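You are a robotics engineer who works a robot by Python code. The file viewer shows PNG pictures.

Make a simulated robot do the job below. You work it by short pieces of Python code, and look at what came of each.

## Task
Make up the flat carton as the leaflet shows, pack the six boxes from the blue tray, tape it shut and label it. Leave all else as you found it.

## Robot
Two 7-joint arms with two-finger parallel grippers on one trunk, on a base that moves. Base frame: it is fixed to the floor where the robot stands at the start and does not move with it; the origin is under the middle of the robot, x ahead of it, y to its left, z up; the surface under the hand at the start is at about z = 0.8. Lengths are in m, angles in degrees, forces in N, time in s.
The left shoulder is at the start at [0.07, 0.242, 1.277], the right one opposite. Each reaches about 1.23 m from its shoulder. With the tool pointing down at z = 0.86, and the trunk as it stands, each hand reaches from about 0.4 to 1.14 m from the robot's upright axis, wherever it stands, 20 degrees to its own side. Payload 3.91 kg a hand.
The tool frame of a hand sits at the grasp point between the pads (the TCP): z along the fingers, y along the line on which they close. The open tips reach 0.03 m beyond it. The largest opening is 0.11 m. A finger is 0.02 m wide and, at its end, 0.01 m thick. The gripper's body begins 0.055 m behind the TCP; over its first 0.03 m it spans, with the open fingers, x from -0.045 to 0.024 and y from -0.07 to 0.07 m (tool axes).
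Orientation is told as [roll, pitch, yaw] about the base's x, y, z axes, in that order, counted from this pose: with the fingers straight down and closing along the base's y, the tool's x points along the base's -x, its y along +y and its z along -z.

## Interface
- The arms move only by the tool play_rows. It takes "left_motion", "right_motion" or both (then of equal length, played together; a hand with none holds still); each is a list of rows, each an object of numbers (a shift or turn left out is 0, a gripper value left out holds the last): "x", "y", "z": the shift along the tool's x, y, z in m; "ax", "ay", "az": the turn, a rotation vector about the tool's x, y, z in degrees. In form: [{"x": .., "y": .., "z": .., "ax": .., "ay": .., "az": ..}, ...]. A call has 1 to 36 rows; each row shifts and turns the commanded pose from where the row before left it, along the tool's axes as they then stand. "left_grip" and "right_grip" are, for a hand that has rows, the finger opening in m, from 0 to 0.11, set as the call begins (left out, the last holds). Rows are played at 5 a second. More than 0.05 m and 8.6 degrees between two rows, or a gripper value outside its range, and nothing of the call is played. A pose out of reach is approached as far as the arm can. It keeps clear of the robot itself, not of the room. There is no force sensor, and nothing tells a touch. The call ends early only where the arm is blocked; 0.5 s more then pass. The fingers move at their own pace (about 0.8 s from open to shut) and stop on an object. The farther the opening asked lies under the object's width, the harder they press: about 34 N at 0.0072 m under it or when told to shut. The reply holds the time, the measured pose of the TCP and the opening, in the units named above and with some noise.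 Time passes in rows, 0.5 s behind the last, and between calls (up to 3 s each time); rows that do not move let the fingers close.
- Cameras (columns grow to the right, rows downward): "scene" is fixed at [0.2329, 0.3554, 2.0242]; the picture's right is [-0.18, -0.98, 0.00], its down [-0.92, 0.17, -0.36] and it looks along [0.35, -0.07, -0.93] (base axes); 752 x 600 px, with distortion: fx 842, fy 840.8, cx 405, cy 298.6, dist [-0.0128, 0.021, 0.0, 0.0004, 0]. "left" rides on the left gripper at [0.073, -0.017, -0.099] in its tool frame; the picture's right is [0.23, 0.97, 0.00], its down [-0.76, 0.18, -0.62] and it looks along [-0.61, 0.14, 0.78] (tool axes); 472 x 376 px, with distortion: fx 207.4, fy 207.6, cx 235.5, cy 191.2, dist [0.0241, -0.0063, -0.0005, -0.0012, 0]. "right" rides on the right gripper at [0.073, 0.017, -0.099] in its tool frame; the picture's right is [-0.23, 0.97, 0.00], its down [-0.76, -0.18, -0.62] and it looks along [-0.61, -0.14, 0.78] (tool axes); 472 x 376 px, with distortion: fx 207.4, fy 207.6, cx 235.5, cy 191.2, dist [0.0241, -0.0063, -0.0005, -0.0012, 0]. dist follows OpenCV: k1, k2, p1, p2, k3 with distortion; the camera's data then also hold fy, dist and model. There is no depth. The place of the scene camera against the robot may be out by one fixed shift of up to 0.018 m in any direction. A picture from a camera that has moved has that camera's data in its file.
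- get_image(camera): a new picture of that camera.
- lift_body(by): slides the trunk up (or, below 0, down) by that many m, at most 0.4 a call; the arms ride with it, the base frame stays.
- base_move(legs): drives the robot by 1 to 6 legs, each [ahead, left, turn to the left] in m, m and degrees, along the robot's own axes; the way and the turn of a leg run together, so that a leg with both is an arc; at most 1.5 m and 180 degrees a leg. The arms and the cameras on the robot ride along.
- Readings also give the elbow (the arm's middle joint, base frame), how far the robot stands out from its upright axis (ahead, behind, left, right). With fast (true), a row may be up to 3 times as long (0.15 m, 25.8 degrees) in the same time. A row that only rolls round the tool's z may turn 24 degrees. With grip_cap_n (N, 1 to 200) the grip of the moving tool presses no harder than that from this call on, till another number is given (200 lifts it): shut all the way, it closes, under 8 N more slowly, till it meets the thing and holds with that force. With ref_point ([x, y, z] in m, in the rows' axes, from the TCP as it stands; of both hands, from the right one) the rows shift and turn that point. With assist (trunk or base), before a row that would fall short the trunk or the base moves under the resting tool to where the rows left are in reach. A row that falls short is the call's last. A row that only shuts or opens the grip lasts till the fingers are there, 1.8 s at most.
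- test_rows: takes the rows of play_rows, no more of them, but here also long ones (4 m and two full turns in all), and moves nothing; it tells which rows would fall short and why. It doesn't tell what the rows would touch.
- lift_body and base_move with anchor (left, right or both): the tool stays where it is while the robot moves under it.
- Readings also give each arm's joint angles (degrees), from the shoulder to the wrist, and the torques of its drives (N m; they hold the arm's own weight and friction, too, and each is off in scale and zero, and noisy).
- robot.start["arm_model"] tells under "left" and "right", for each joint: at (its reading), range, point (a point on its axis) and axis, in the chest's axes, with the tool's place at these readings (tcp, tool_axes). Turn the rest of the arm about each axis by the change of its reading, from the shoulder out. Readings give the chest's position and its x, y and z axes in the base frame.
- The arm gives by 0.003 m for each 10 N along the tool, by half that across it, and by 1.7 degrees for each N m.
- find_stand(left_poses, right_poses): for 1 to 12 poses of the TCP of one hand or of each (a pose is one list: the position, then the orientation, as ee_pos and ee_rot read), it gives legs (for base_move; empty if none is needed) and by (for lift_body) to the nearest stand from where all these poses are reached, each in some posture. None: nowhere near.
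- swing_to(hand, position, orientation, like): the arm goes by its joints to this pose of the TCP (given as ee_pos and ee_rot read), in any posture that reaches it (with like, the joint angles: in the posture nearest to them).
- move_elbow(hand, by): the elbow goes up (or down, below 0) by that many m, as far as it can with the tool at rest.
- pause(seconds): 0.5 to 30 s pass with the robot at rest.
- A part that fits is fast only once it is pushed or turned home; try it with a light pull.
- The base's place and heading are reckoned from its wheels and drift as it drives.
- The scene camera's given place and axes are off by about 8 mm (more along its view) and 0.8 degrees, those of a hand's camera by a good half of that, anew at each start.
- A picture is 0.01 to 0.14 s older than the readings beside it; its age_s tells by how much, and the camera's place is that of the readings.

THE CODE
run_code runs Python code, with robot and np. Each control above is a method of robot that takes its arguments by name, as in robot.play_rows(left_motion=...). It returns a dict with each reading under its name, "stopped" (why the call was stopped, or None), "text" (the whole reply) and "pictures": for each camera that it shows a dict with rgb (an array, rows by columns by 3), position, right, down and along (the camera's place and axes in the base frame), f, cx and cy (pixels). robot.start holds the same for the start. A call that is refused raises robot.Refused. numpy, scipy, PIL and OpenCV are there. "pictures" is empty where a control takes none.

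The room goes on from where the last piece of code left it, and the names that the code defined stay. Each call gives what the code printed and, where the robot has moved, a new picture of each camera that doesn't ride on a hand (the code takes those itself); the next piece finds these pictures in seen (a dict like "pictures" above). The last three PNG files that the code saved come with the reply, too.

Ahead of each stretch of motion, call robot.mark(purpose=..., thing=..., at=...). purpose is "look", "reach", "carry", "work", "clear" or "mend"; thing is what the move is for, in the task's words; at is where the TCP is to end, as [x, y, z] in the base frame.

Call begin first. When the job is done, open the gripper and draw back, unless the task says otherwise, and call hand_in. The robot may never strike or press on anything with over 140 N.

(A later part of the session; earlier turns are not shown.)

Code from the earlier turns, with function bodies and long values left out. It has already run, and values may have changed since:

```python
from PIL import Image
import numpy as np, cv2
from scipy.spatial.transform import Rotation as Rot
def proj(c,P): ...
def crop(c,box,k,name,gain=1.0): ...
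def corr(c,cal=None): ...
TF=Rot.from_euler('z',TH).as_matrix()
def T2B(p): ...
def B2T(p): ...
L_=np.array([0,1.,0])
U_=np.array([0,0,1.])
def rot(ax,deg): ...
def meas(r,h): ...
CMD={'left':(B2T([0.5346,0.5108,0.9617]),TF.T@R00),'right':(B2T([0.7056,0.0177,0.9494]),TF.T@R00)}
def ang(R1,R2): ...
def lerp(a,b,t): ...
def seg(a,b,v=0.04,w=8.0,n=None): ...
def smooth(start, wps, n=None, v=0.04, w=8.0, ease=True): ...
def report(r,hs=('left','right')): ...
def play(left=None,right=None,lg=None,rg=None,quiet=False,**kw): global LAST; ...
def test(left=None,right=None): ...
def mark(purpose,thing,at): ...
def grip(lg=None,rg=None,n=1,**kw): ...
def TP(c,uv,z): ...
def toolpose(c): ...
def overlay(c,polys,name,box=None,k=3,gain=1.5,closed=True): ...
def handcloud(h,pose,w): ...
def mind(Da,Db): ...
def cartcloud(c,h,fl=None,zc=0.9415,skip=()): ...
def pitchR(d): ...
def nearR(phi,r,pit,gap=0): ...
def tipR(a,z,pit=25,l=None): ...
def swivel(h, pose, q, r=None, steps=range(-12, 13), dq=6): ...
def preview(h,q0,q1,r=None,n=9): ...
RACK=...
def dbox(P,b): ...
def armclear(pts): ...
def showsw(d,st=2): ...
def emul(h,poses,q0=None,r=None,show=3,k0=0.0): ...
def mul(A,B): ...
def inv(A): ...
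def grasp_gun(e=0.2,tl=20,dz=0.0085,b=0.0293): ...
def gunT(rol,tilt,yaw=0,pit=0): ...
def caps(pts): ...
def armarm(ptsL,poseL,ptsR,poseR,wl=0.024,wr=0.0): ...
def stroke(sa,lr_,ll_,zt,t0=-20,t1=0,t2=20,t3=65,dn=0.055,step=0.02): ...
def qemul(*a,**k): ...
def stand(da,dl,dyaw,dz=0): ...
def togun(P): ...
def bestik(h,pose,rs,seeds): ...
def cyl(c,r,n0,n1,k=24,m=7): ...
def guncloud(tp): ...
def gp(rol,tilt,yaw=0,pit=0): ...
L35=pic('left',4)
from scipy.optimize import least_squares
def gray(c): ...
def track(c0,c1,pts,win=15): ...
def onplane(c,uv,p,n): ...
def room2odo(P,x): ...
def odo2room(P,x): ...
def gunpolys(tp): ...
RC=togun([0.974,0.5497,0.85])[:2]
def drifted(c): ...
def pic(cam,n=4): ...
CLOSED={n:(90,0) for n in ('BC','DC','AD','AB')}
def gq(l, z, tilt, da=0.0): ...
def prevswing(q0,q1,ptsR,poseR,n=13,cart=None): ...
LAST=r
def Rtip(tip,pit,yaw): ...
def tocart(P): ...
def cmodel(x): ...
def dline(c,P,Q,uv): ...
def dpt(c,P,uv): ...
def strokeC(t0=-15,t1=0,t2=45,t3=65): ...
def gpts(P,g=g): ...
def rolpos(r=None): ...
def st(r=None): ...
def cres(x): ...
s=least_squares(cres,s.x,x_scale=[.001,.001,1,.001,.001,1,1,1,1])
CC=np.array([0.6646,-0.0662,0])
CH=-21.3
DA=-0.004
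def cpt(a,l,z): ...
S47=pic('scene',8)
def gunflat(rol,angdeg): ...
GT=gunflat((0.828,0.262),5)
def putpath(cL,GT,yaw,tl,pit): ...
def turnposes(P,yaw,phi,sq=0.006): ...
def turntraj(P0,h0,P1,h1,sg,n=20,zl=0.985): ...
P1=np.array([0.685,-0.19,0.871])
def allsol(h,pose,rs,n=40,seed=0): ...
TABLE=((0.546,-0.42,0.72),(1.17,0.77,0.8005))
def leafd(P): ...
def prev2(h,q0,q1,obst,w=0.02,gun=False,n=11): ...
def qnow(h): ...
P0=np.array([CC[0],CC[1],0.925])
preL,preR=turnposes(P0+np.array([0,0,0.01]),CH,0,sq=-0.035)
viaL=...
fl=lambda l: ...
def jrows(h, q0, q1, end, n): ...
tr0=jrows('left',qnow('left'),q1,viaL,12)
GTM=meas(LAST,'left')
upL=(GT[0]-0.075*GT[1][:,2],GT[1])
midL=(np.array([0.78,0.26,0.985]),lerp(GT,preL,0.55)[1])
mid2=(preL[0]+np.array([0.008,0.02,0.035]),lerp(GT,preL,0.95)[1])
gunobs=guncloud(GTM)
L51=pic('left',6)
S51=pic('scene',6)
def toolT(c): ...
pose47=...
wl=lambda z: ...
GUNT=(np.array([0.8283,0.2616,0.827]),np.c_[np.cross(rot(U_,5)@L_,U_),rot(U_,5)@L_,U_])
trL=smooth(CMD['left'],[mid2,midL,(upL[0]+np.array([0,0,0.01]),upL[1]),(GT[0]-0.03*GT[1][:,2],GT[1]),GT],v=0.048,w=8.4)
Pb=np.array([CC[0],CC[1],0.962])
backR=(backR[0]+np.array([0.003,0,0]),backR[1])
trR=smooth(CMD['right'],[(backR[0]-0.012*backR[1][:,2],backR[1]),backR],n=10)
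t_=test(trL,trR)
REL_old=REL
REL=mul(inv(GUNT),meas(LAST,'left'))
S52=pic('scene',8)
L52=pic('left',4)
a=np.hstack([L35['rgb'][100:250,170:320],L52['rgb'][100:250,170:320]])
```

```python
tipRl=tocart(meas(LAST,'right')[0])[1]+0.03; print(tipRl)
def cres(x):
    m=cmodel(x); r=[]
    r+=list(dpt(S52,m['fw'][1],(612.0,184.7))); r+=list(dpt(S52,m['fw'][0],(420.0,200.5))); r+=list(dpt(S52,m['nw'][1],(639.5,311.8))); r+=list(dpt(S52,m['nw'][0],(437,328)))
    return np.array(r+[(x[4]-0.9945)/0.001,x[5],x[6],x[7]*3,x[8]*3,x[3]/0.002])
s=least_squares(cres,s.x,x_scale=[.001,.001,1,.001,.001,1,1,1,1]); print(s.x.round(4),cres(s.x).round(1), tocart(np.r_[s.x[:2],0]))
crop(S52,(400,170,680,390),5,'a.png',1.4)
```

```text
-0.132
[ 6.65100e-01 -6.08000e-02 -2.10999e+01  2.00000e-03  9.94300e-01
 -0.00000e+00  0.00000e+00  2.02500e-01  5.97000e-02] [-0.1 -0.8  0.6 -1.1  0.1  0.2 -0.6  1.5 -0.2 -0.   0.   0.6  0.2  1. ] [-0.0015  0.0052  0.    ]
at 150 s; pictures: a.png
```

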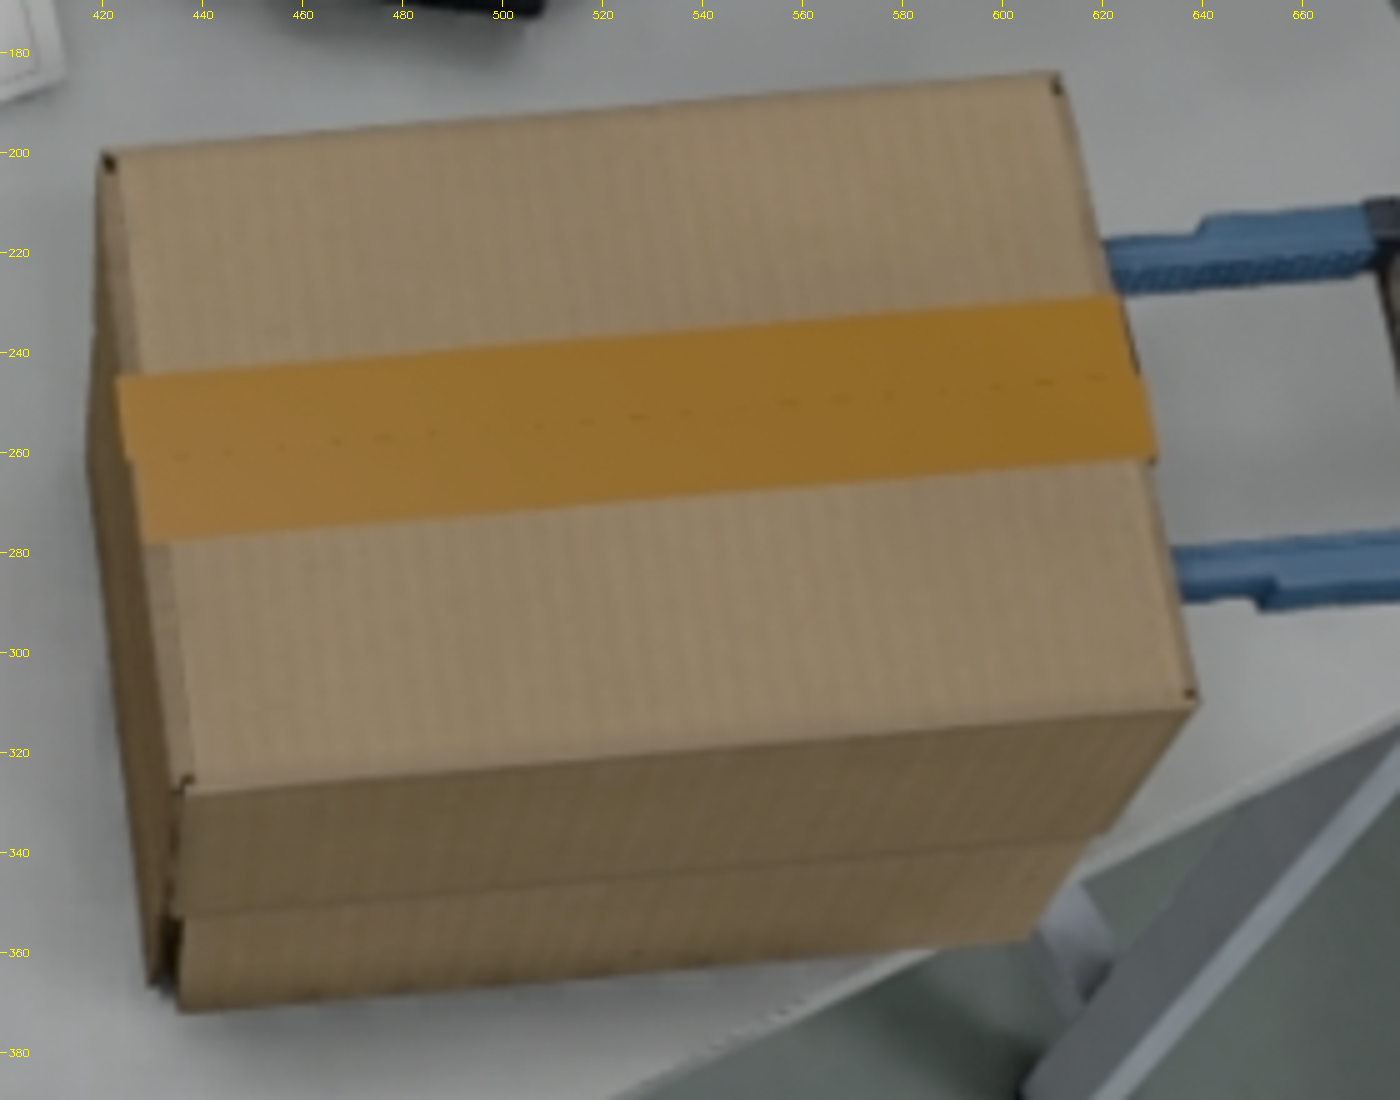

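```python
CC=np.array([0.6651,-0.0608,0]); CH=-21.1; DA=-0.001
cart=cartcloud(CC,CH,CLOSED,0.9435)
endp=gq(0.092,1.022,42,DA); hi=gq(0.175,1.045,46,DA)
def liftpath(GT,hi,endp):
    rev=[(p[0]+np.array([0,0,dz]),p[1]) for p,dz in ((tr0[8],0.05),(tr0[5],0.085),(tr0[2],0.10))]
    return smooth(CMD['left'],[(GT[0]+np.array([-0.006,-0.004,0.085]),lerp(viaL,GT,0.95)[1]),viaL]+rev+[hi,endp],v=0.048,w=8.3)
tr=liftpath(GT,hi,endp); print(len(tr))
for ps_ in tr[::2]:
    al=np.vstack(list(guncloud(ps_).values())); print('   table %.3f tray %.3f leaf %.3f'%(dbox(al,TABLE).min(),dbox(al,RACK['tray']).min(),leafd(al)),mind(guncloud(ps_),cart)[0])
W=[(0.094,1.011,42),(0.096,1.005,43),(0.100,1.0035,44)]
dn=[gq(l,z,t,DA) for l,z,t in W]
W2=[(0.112,1.0035,47),(0.123,1.003,51),(0.131,0.999,56),(0.134,0.991,62),(0.132,0.980,67),(0.131,0.972,70)]
cor=[gq(l,z,t,DA) for l,z,t in W2]
t_=test(tr+dn+cor+[gq(0.131,0.94,72,DA),gq(0.14,0.94,33,DA)])
assert 'every row' in t_['text']
mark('mend','tape',tuple(dn[-1][0]))
r=play(tr+dn[:1]); st()
```

```text
19
   table 0.028 tray 0.024 leaf 0.038 (215, 'roller', 'AB')
   table 0.112 tray 0.065 leaf 0.096 (193, 'roller', 'AB')
   table 0.181 tray 0.138 leaf 0.163 (154, 'roller', 'AB')
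   table 0.195 tray 0.161 leaf 0.196 (138, 'roller', 'AB')
   table 0.188 tray 0.157 leaf 0.214 (125, 'roller', 'AB')
   table 0.190 tray 0.167 leaf 0.239 (110, 'roller', 'AB')
   table 0.199 tray 0.190 leaf 0.249 (88, 'roller', 'AB')
   table 0.215 tray 0.222 leaf 0.259 (68, 'roller', 'AB')
   table 0.225 tray 0.253 leaf 0.273 (37, 'roller', 'ADup')
   table 0.210 tray 0.284 leaf 0.278 (16, 'roller', 'ADup')
every row is in reach
left p [0.7268 0.1343 1.1778] err mm [-0.5 -0.2 -0.3] rot err [-0.1  0.3 -0.2] w 0.0218 q [12.6, 80.2, -33.2, 118.2, 16.6, -3.0, -80.9] tq [19.86, 36.56, 18.17, 6.69, -0.38, 0.55, 0.14] elb [0.16 0.5  1.36]
t 156.2 stopped None chest [0.0792, -0.2483, 1.4593]
roller [0.0014 0.0929 1.0111] cmd [-1.000e-03  9.400e-02  1.011e+00]
at 156 s; pictures: scene
```

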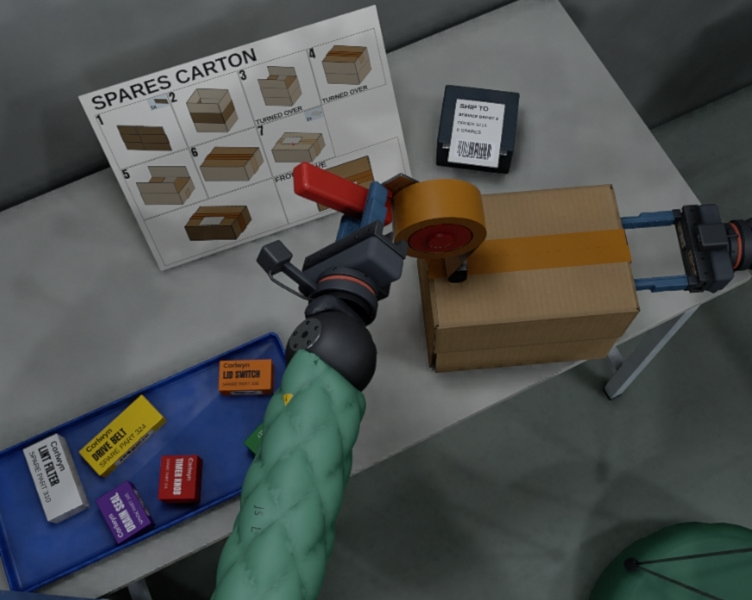

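```python
r=play(dn[1:]+cor); st(); report(r,['right'])
S53=pic('scene',8)
print(track(S52,S53,[[611,186],[639,311]],9))
crop(S53,(390,220,470,330),11,'a.png',1.9)
```

```text
left p [0.7643 0.2303 1.0717] err mm [0.1 0.1 4.1] rot err [-2.8  0.6  0.1] w 0.0248 q [17.6, 75.4, -45.0, 97.4, 25.7, 24.9, -65.7] tq [16.95, 37.51, 12.72, 4.88, -1.67, -0.92, -1.41] elb [0.18 0.49 1.31]
t 158.4 stopped None chest [0.0793, -0.248, 1.4551]
roller [0.004  0.1266 0.9851] cmd [-0.001  0.131  0.972]
right p [ 0.6057 -0.2172  0.9636] err mm [-3.  -0.   1.6] rot err [ 0.1 -0.6 -0.4] w 0.0802 q [34.6, 37.6, -78.2, 105.1, 25.8, 12.2, 15.2] tq [32.01, 6.33, 10.99, 14.85, -0.08, 0.88, 0.32] elb [ 0.3  -0.82  1.09]
t 158.4 stopped None chest [0.0793, -0.248, 1.4551]
[[610.91766 186.10474]
 [638.99146 311.309  ]]
at 158 s; pictures: scene, a.png
```

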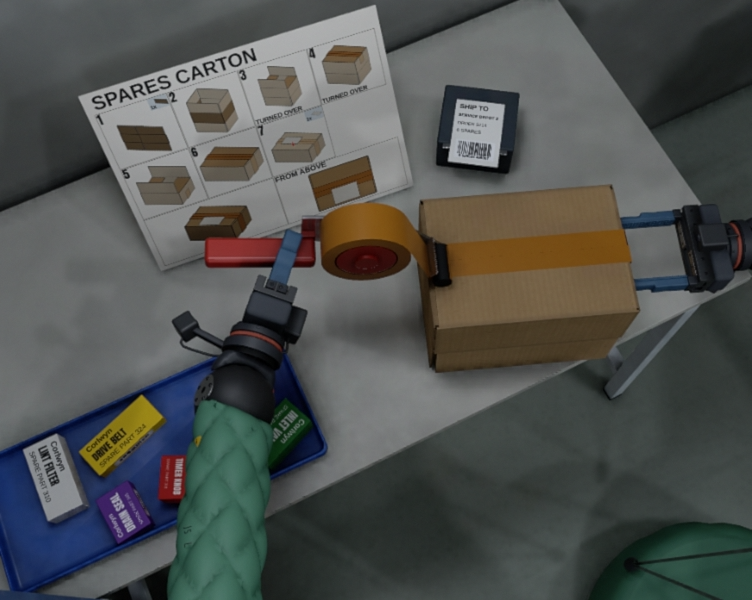

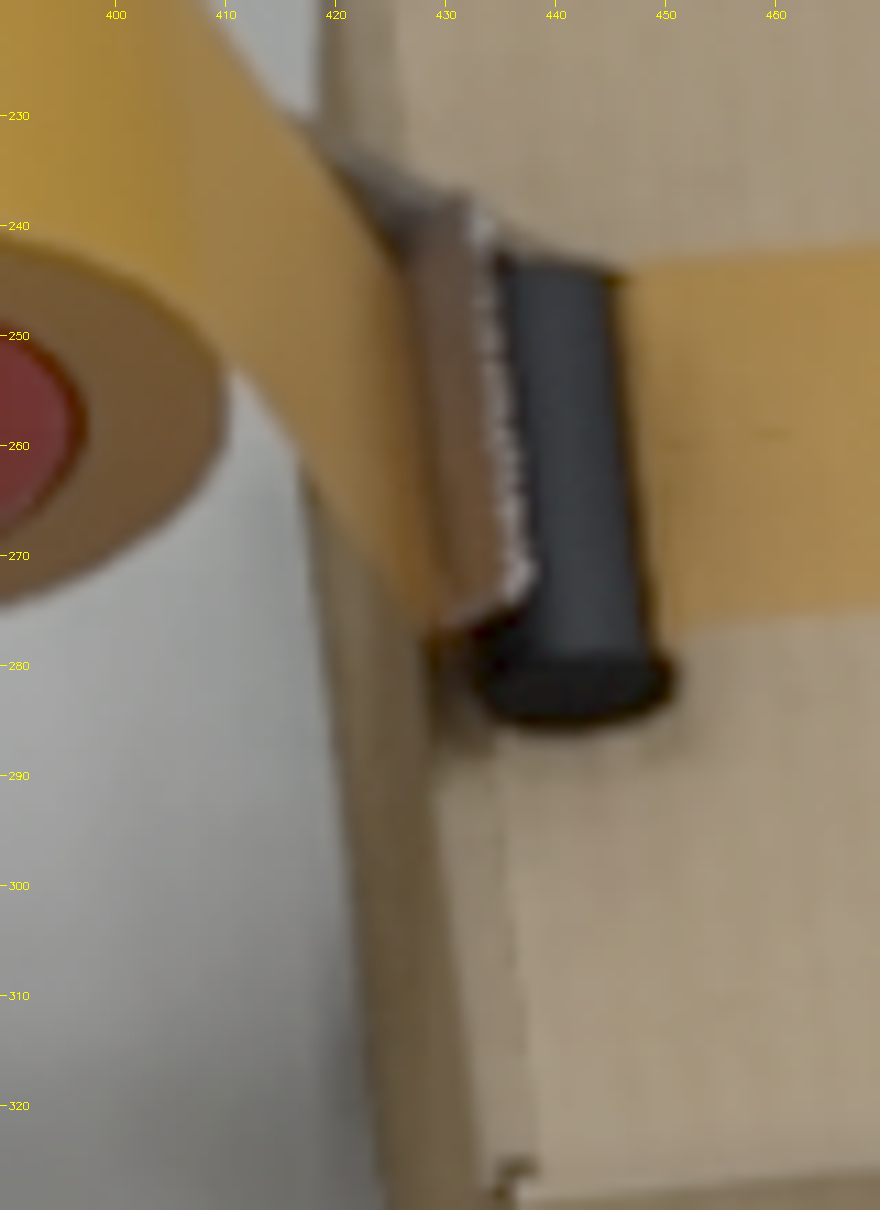

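```python
W2=[(0.130,0.987,66),(0.130,0.999,63),(0.137,1.001,62),(0.143,0.997,63),(0.145,0.989,65),(0.141,0.980,68),(0.135,0.975,70),(0.131,0.972,70)]
r=play([gq(l,z,t,DA) for l,z,t in W2]); st(); report(r,['right'])
S54=pic('scene',8); L54=pic('left',4)
print(track(S52,S54,[[611,186],[639,311]],9))
crop(S54,(390,220,470,330),11,'a.png',1.9)
a=np.hstack([L52['rgb'][100:250,170:320],L54['rgb'][100:250,170:320]]); Image.fromarray(np.clip(255*(a/255.)**(1/1.5),0,255).astype(np.uint8)).resize((1500,750),Image.BICUBIC).save('c.png')
```

```text
left p [0.7649 0.2333 1.0645] err mm [ 0.7  3.1 -3.1] rot err [ 2.2 -0.8  0. ] w 0.0223 q [17.0, 75.3, -44.1, 97.4, 22.5, 22.9, -67.5] tq [20.49, 33.45, 15.34, 11.88, 0.52, 2.11, 0.96] elb [0.18 0.49 1.31]
t 160.3 stopped None chest [0.0794, -0.2484, 1.455]
roller [0.0027 0.1382 0.9618] cmd [-0.001  0.131  0.972]
right p [ 0.6055 -0.2196  0.9634] err mm [-3.2 -2.5  1.4] rot err [ 0.  -0.5 -0.3] w 0.0803 q [34.8, 37.9, -78.4, 105.4, 25.8, 12.3, 15.3] tq [33.33, 1.47, 12.41, 14.28, -0.08, 0.88, 0.19] elb [ 0.3  -0.83  1.09]
t 160.3 stopped None chest [0.0794, -0.2484, 1.455]
[[616.0148  186.45233]
 [641.72577 311.6493 ]]
at 160 s; pictures: scene, a.png, c.png
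```

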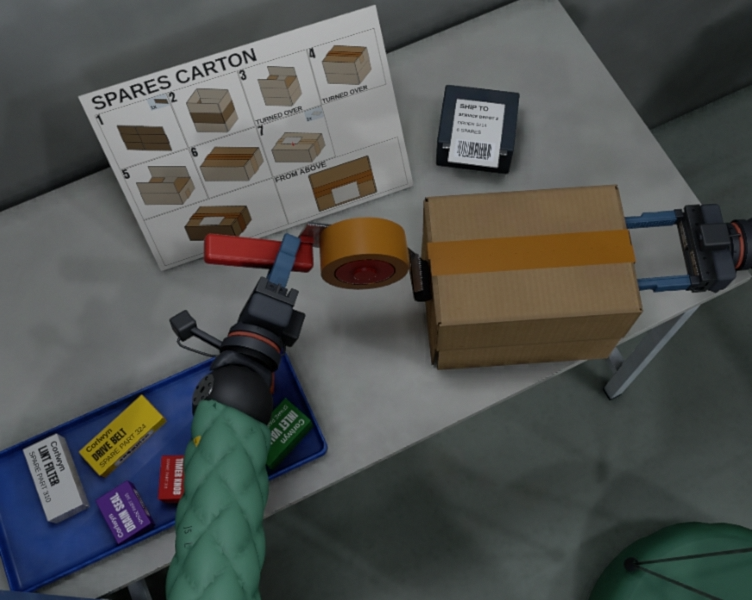

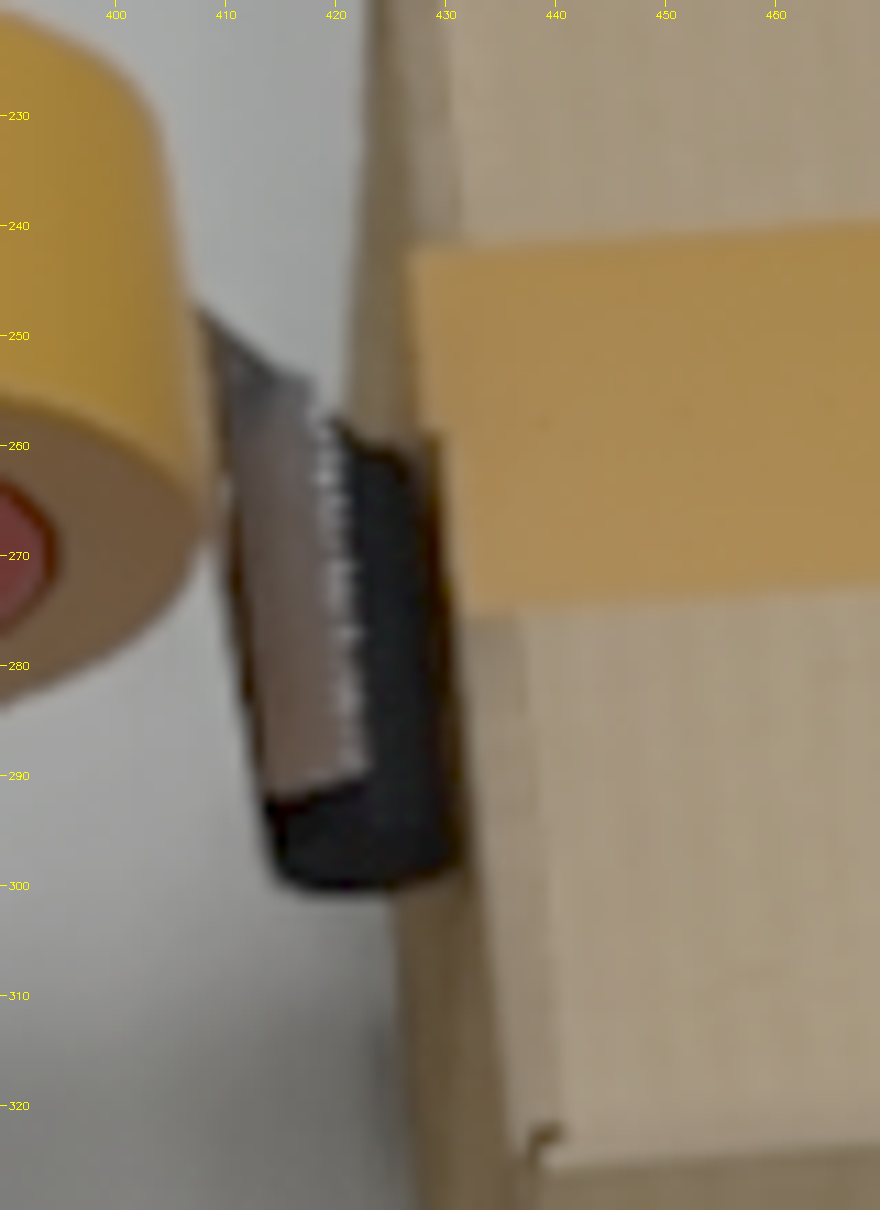

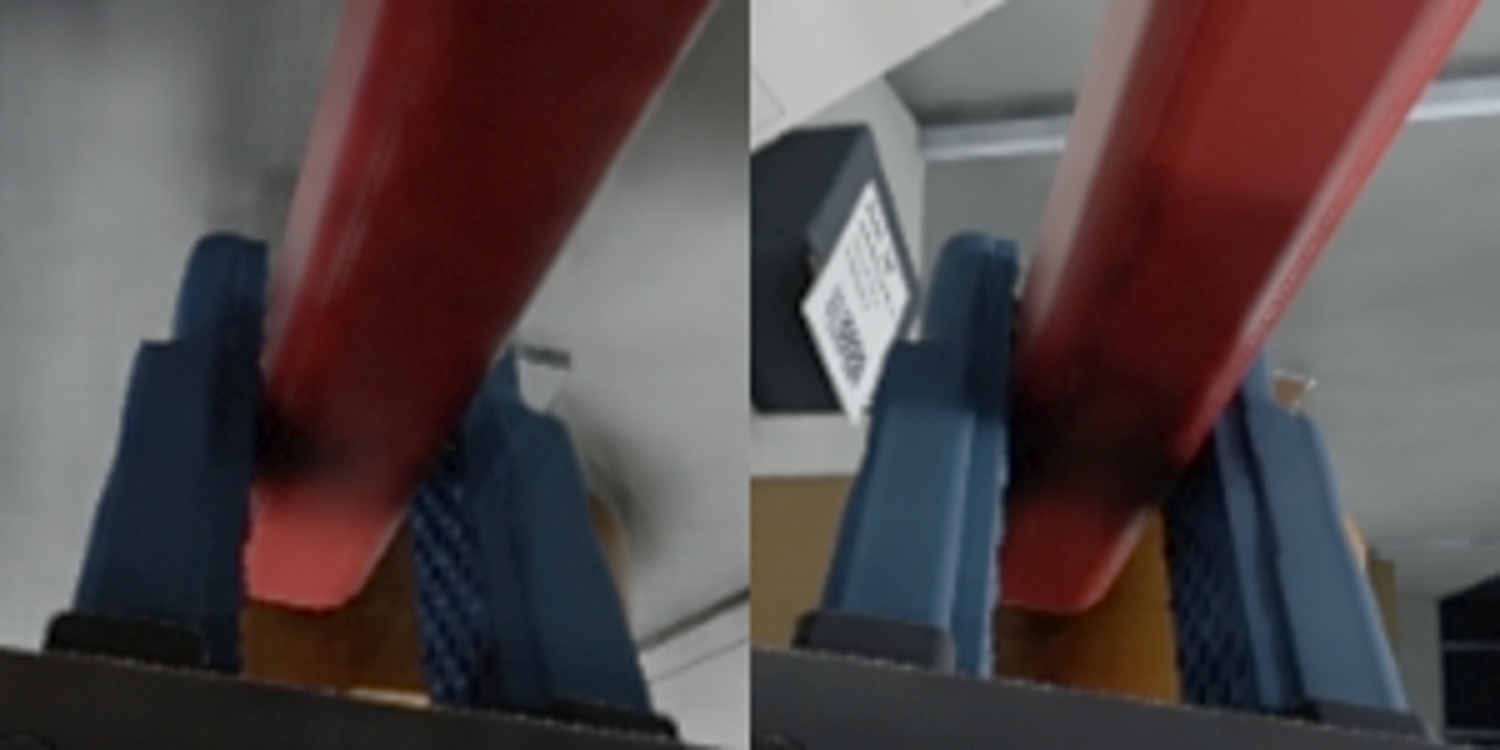

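```python
W2=[(0.138,0.975,70,0.002),(0.142,0.983,70,0.006),(0.139,0.988,70,0.007),(0.134,0.989,70,0.007),(0.133,0.985,70,0.007),(0.133,0.976,70,0.007),(0.133,0.966,70,0.007),(0.133,0.956,70,0.007),(0.133,0.948,70,0.007)]
r=play([gq(l,z,t,d) for l,z,t,d in W2]); st(); report(r,['right'])
S55=pic('scene',12); L55=pic('left',4)
print(track(S52,S55,[[611,186],[639,311]],9))
crop(S55,(390,220,470,330),11,'a.png',1.9); crop(L55,(0,0,472,376),3,'b.png',1.4)
```

```text
left p [0.7721 0.2323 1.0431] err mm [-0.3  3.2 -0.5] rot err [ 1.7 -0.6  0.1] w 0.0222 q [18.1, 73.2, -45.8, 94.8, 21.6, 24.2, -67.6] tq [20.8, 34.26, 15.3, 11.15, 0.57, 1.82, 0.75] elb [0.19 0.48 1.29]
t 162.5 stopped None chest [0.0804, -0.2476, 1.4561]
roller [0.0098 0.139  0.942 ] cmd [0.007 0.133 0.948]
right p [ 0.6064 -0.2202  0.9629] err mm [-2.4 -3.1  0.9] rot err [ 0.1 -0.6 -0.5] w 0.0803 q [34.6, 37.8, -78.3, 105.3, 25.8, 12.3, 15.2] tq [31.99, 3.04, 10.23, 14.53, -0.14, 0.91, 0.24] elb [ 0.3  -0.83  1.09]
t 162.5 stopped None chest [0.0804, -0.2476, 1.4561]
[[615.7847  186.47798]
 [641.27496 311.46906]]
at 163 s; pictures: scene, a.png, b.png
```

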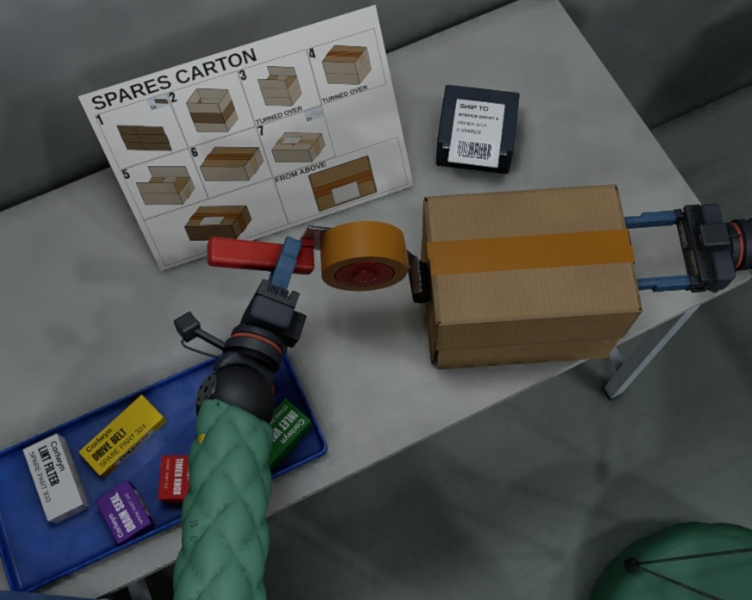

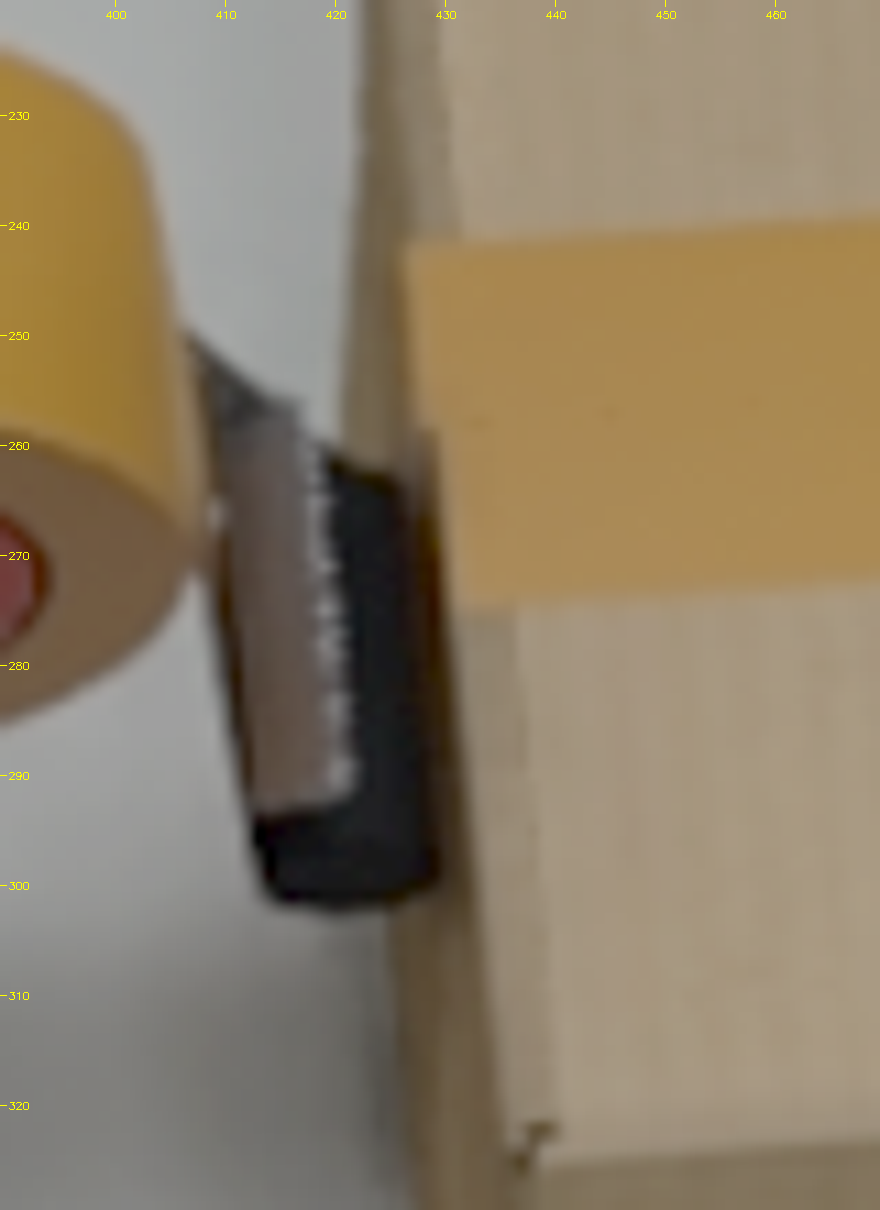

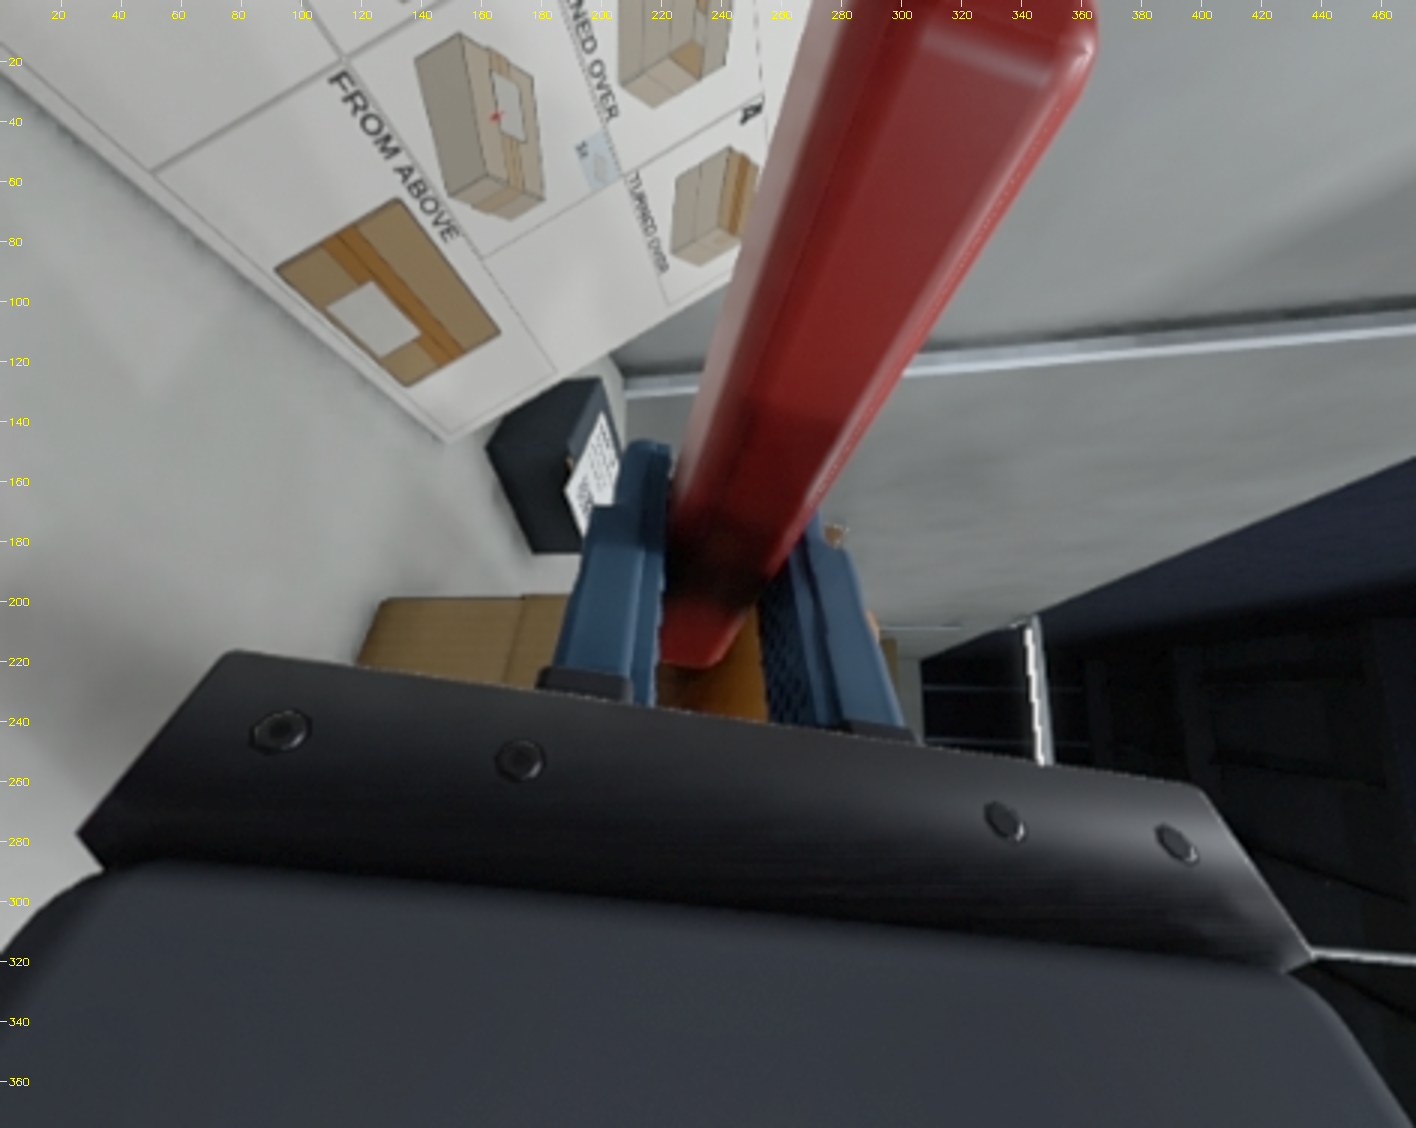

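```python
W=[(0.134,0.947,65),(0.1345,0.947,58),(0.135,0.947,51),(0.136,0.947,44),(0.137,0.947,38),(0.138,0.947,33),(0.142,0.945,30),(0.150,0.943,32),(0.160,0.943,39),(0.175,0.947,46)]
tr=[gq(l,z,t,0.007) for l,z,t in W]
nx=[(p[0]+np.array([0,0,0.01]),p[1]) for p in tr0[1:4]]
print([round(ang(a[1],b[1]),1) for a,b in zip([tr[-1]]+nx[:-1],nx)],[round(np.linalg.norm(a[0]-b[0]),3) for a,b in zip([tr[-1]]+nx[:-1],nx)])
nx=seg(tr[-1],nx[-1],v=0.04,w=8)
t_=test(tr+nx+tr0[4:]+[GT]); assert 'every row' in t_['text']
r=play(tr+nx); st()
S56=pic('scene',12); L56=pic('left',6)
crop(S56,(390,220,470,330),11,'a.png',1.9); crop(L56,(0,0,472,376),3,'b.png',1.4)
```

```text
[np.float64(15.6), np.float64(7.8), np.float64(7.7)] [np.float64(0.047), np.float64(0.027), np.float64(0.024)]
every row is in reach
left p [0.8008 0.2986 1.0641] err mm [-1.7 -1.5 -1.6] rot err [ 0.2 -0.   0.1] w 0.0217 q [100.0, 77.3, -133.5, 98.0, 7.4, -1.1, -37.1] tq [27.41, -6.17, 17.6, 1.3, -0.19, -0.17, 0.13] elb [0.25 0.49 1.46]
t 167.7 stopped None chest [0.082, -0.2476, 1.4554]
roller [-3.000e-04  2.361e-01  9.281e-01] cmd [-0.0029  0.2366  0.932 ]
at 168 s; pictures: scene, a.png, b.png
```

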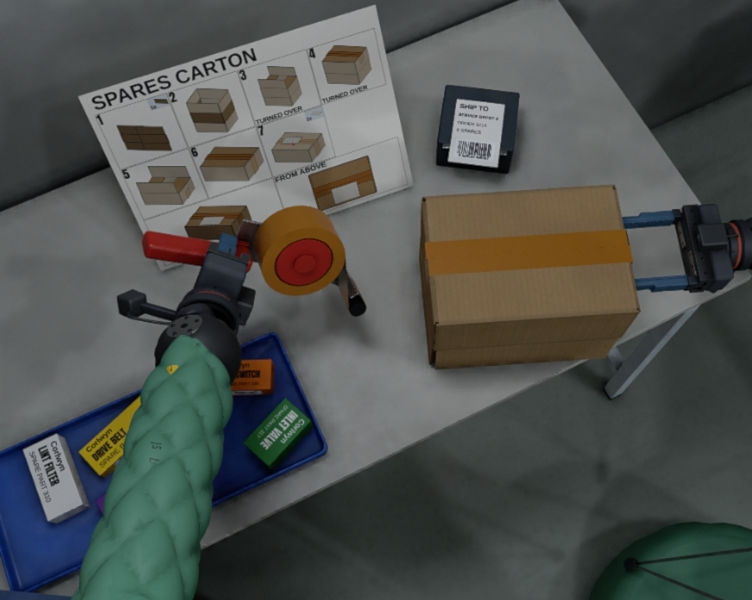

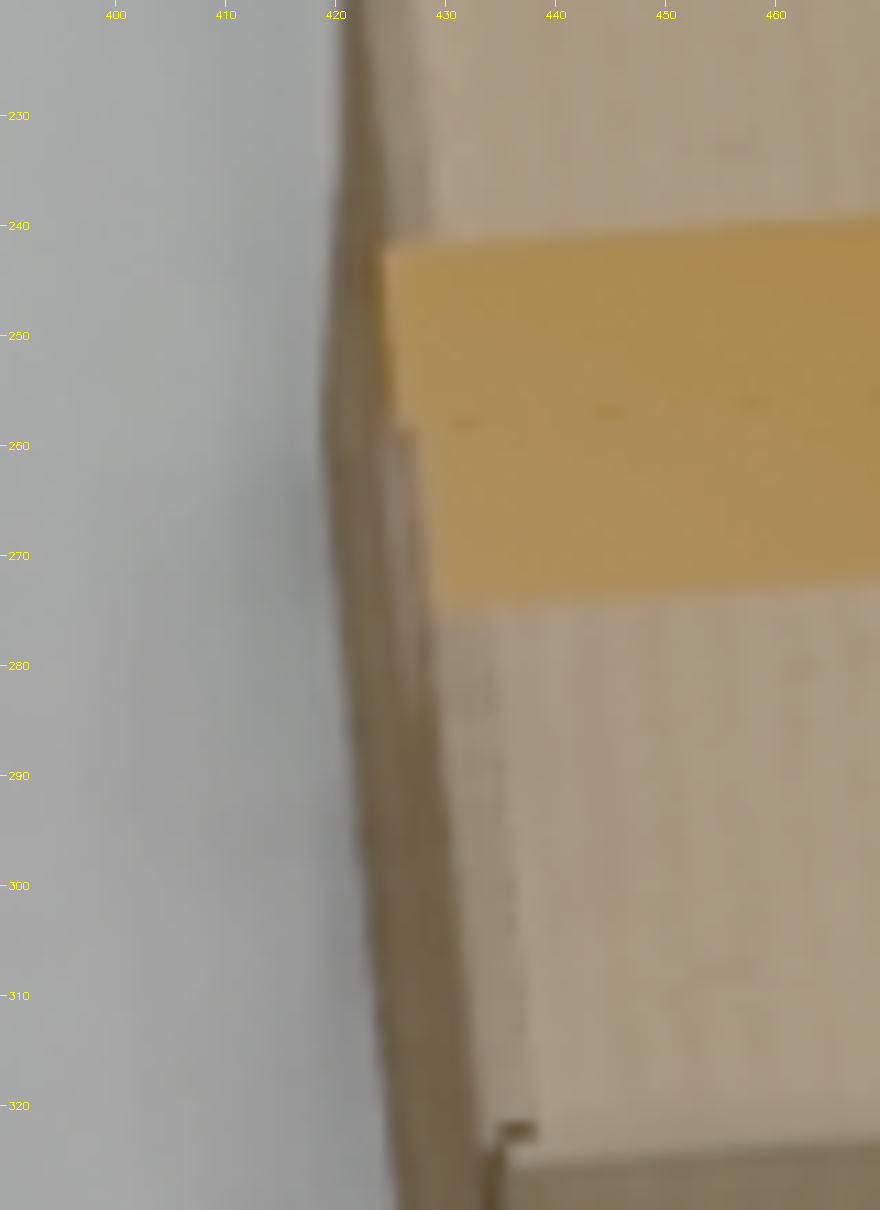

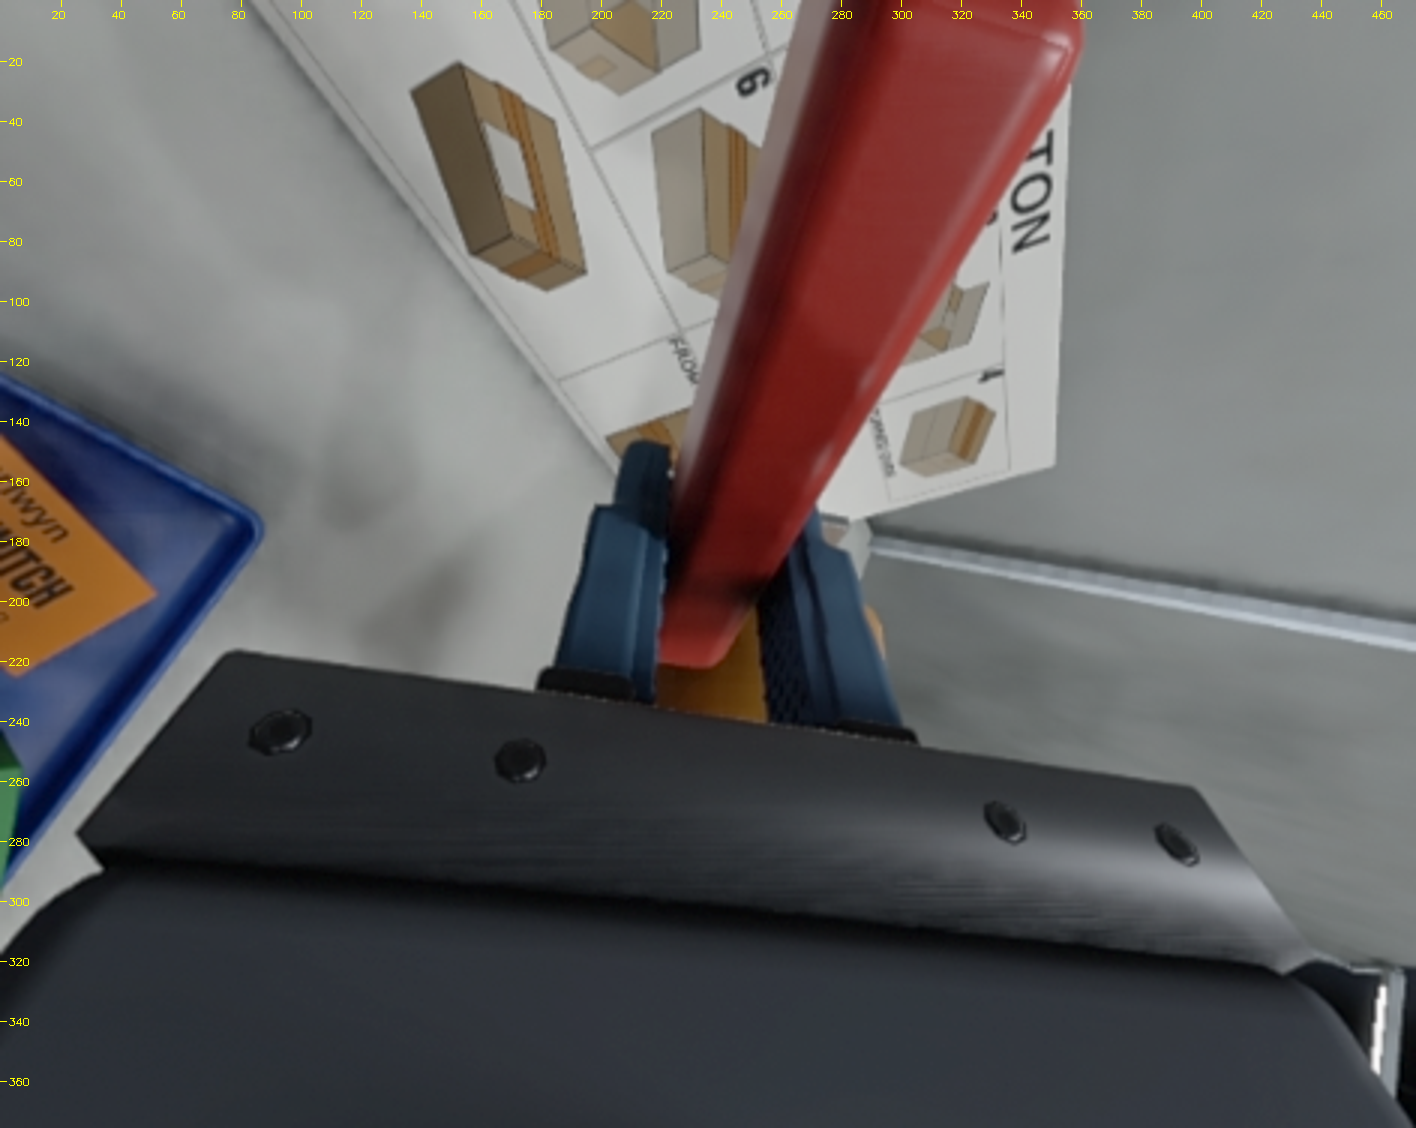

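```python
def enh(c,box,k):
    a=c['rgb'][box[1]:box[3],box[0]:box[2]].astype(float); a=np.clip((a-40)*2.4,0,255).astype(np.uint8)
    return np.array(Image.fromarray(a).resize((a.shape[1]*k,a.shape[0]*k),Image.BICUBIC))
Image.fromarray(np.hstack([enh(S52,(408,225,440,315),13),enh(S56,(410,225,442,315),13)])).save('a.png')
overlay(S56,gunpolys(meas(LAST,'left')),'b.png',(240,190,390,330),8,1.4)
```

```text
at 168 s; pictures: a.png, b.png
```

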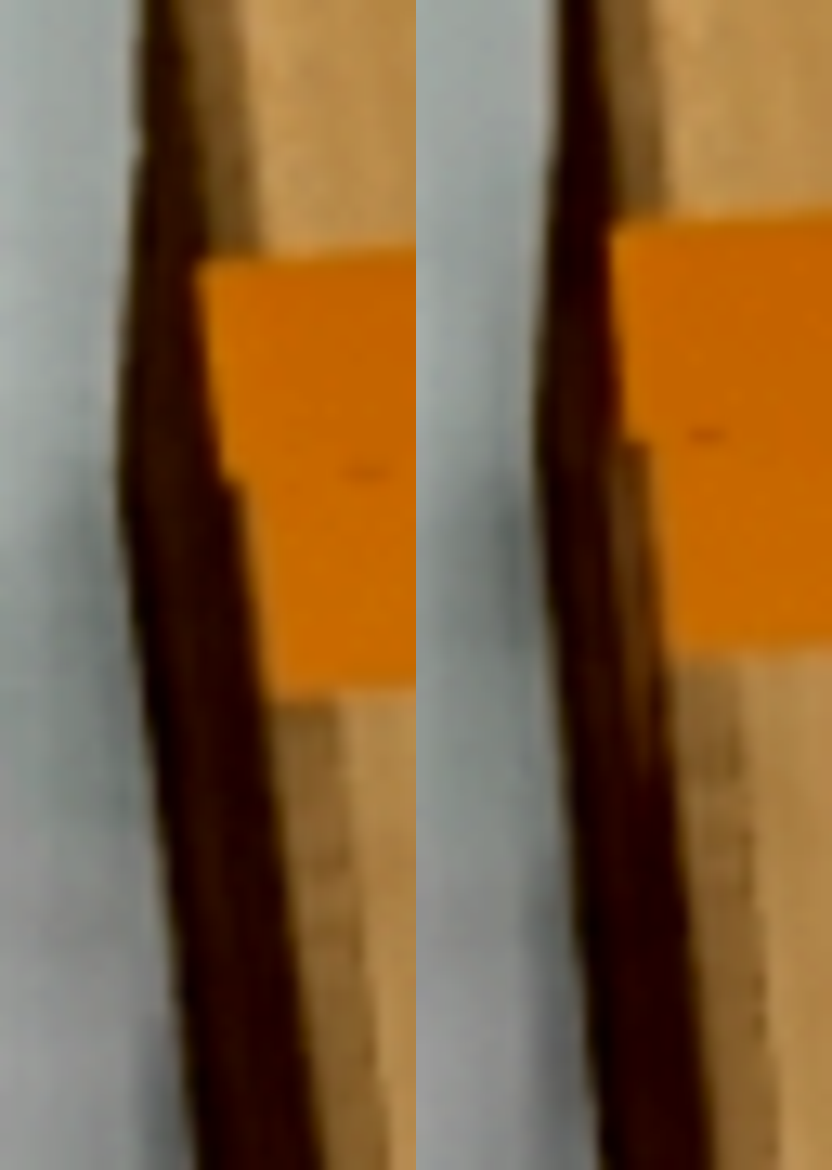

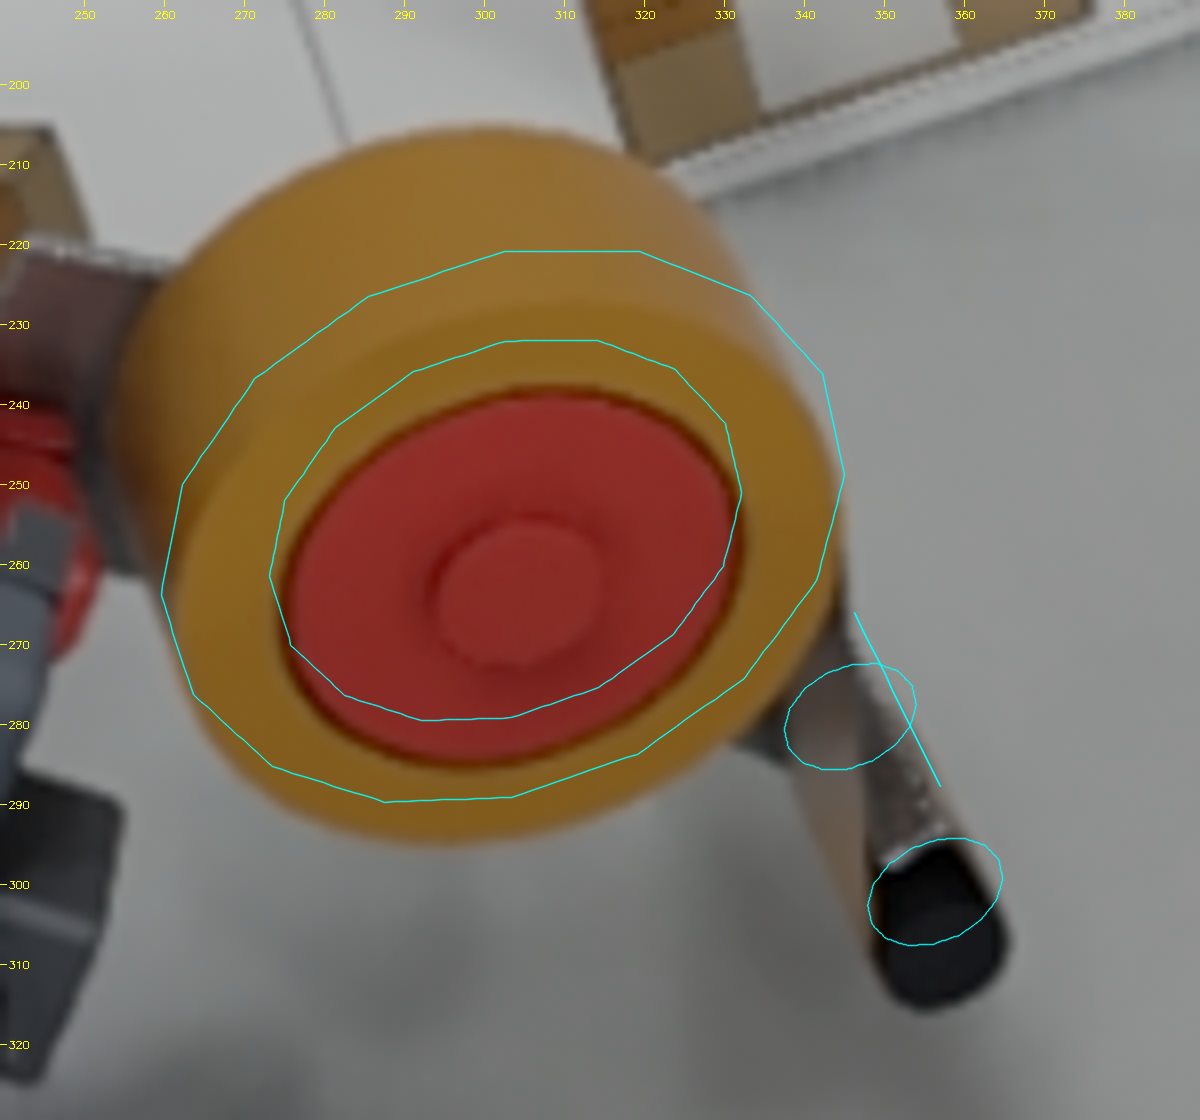

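```python
mL=meas(LAST,'left')
def relx(x): return inv(mul((np.array([x[1],0,x[2]]),rot(L_,x[0])),inv(REL)))
def rres(x):
    g=mul(mL,inv(relx(x))); P=np.array([[0,0,0.023],[RC[0],RC[1],0.023]])@g[1].T+g[0]
    return np.r_[(proj(corr(S56),T2B(P))-np.array([[357,308.5],[303.7,261.7]])-np.array([[-0.5,-1],[-1,-1.5]])).ravel(),x[1]/0.002,x[2]/0.002]
sx=least_squares(rres,[0,0,0],x_scale=[1,.001,.001]); print(sx.x,rres(sx.x).round(1))
REL0=REL; REL=relx(sx.x)
GT2=gunflat((0.828,0.262),5); print(GT2[0],GT[0],ang(GT2[1],GT[1]))
tr=smooth(CMD['left'],[(tr0[6][0]+np.array([0,0,0.02]),tr0[6][1]),(viaL[0]-np.array([0,0,0.02]),viaL[1]),(GT2[0]+np.array([-0.006,-0.004,0.085]),lerp(viaL,GT2,0.95)[1]),(GT2[0]+np.array([0,0,0.025]),GT2[1]),(GT2[0]+np.array([0,-0.001,0.002]),GT2[1])],v=0.042,w=8); print(len(tr))
for ps_ in tr[::2]:
    al=np.vstack(list(guncloud(ps_).values())); print('   table %.3f tray %.3f leaf %.3f'%(dbox(al,TABLE).min(),dbox(al,RACK['tray']).min(),leafd(al)))
T=turntraj(P0,CH,P1,-5,-1,n=8); ps=[turnposes(*x) for x in T]
t_=test(tr+[upL,midL,preL]+[p[0] for p in ps])
```

```text
[-3.90935981e+00  1.55050734e-03 -1.33705501e-03] [ 1.2  0.  -0.3 -0.9  0.8 -0.7]
[0.84032351 0.46020036 0.83743536] [0.84138301 0.46174957 0.8393    ] 3.920060011716284
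14
   table 0.121 tray 0.124 leaf 0.221
   table 0.139 tray 0.121 leaf 0.205
   table 0.162 tray 0.134 leaf 0.195
   table 0.187 tray 0.148 leaf 0.186
   table 0.161 tray 0.114 leaf 0.144
   table 0.097 tray 0.050 leaf 0.083
   table 0.020 tray 0.023 leaf 0.033
every row is in reach
at 168 s; pictures: scene
```

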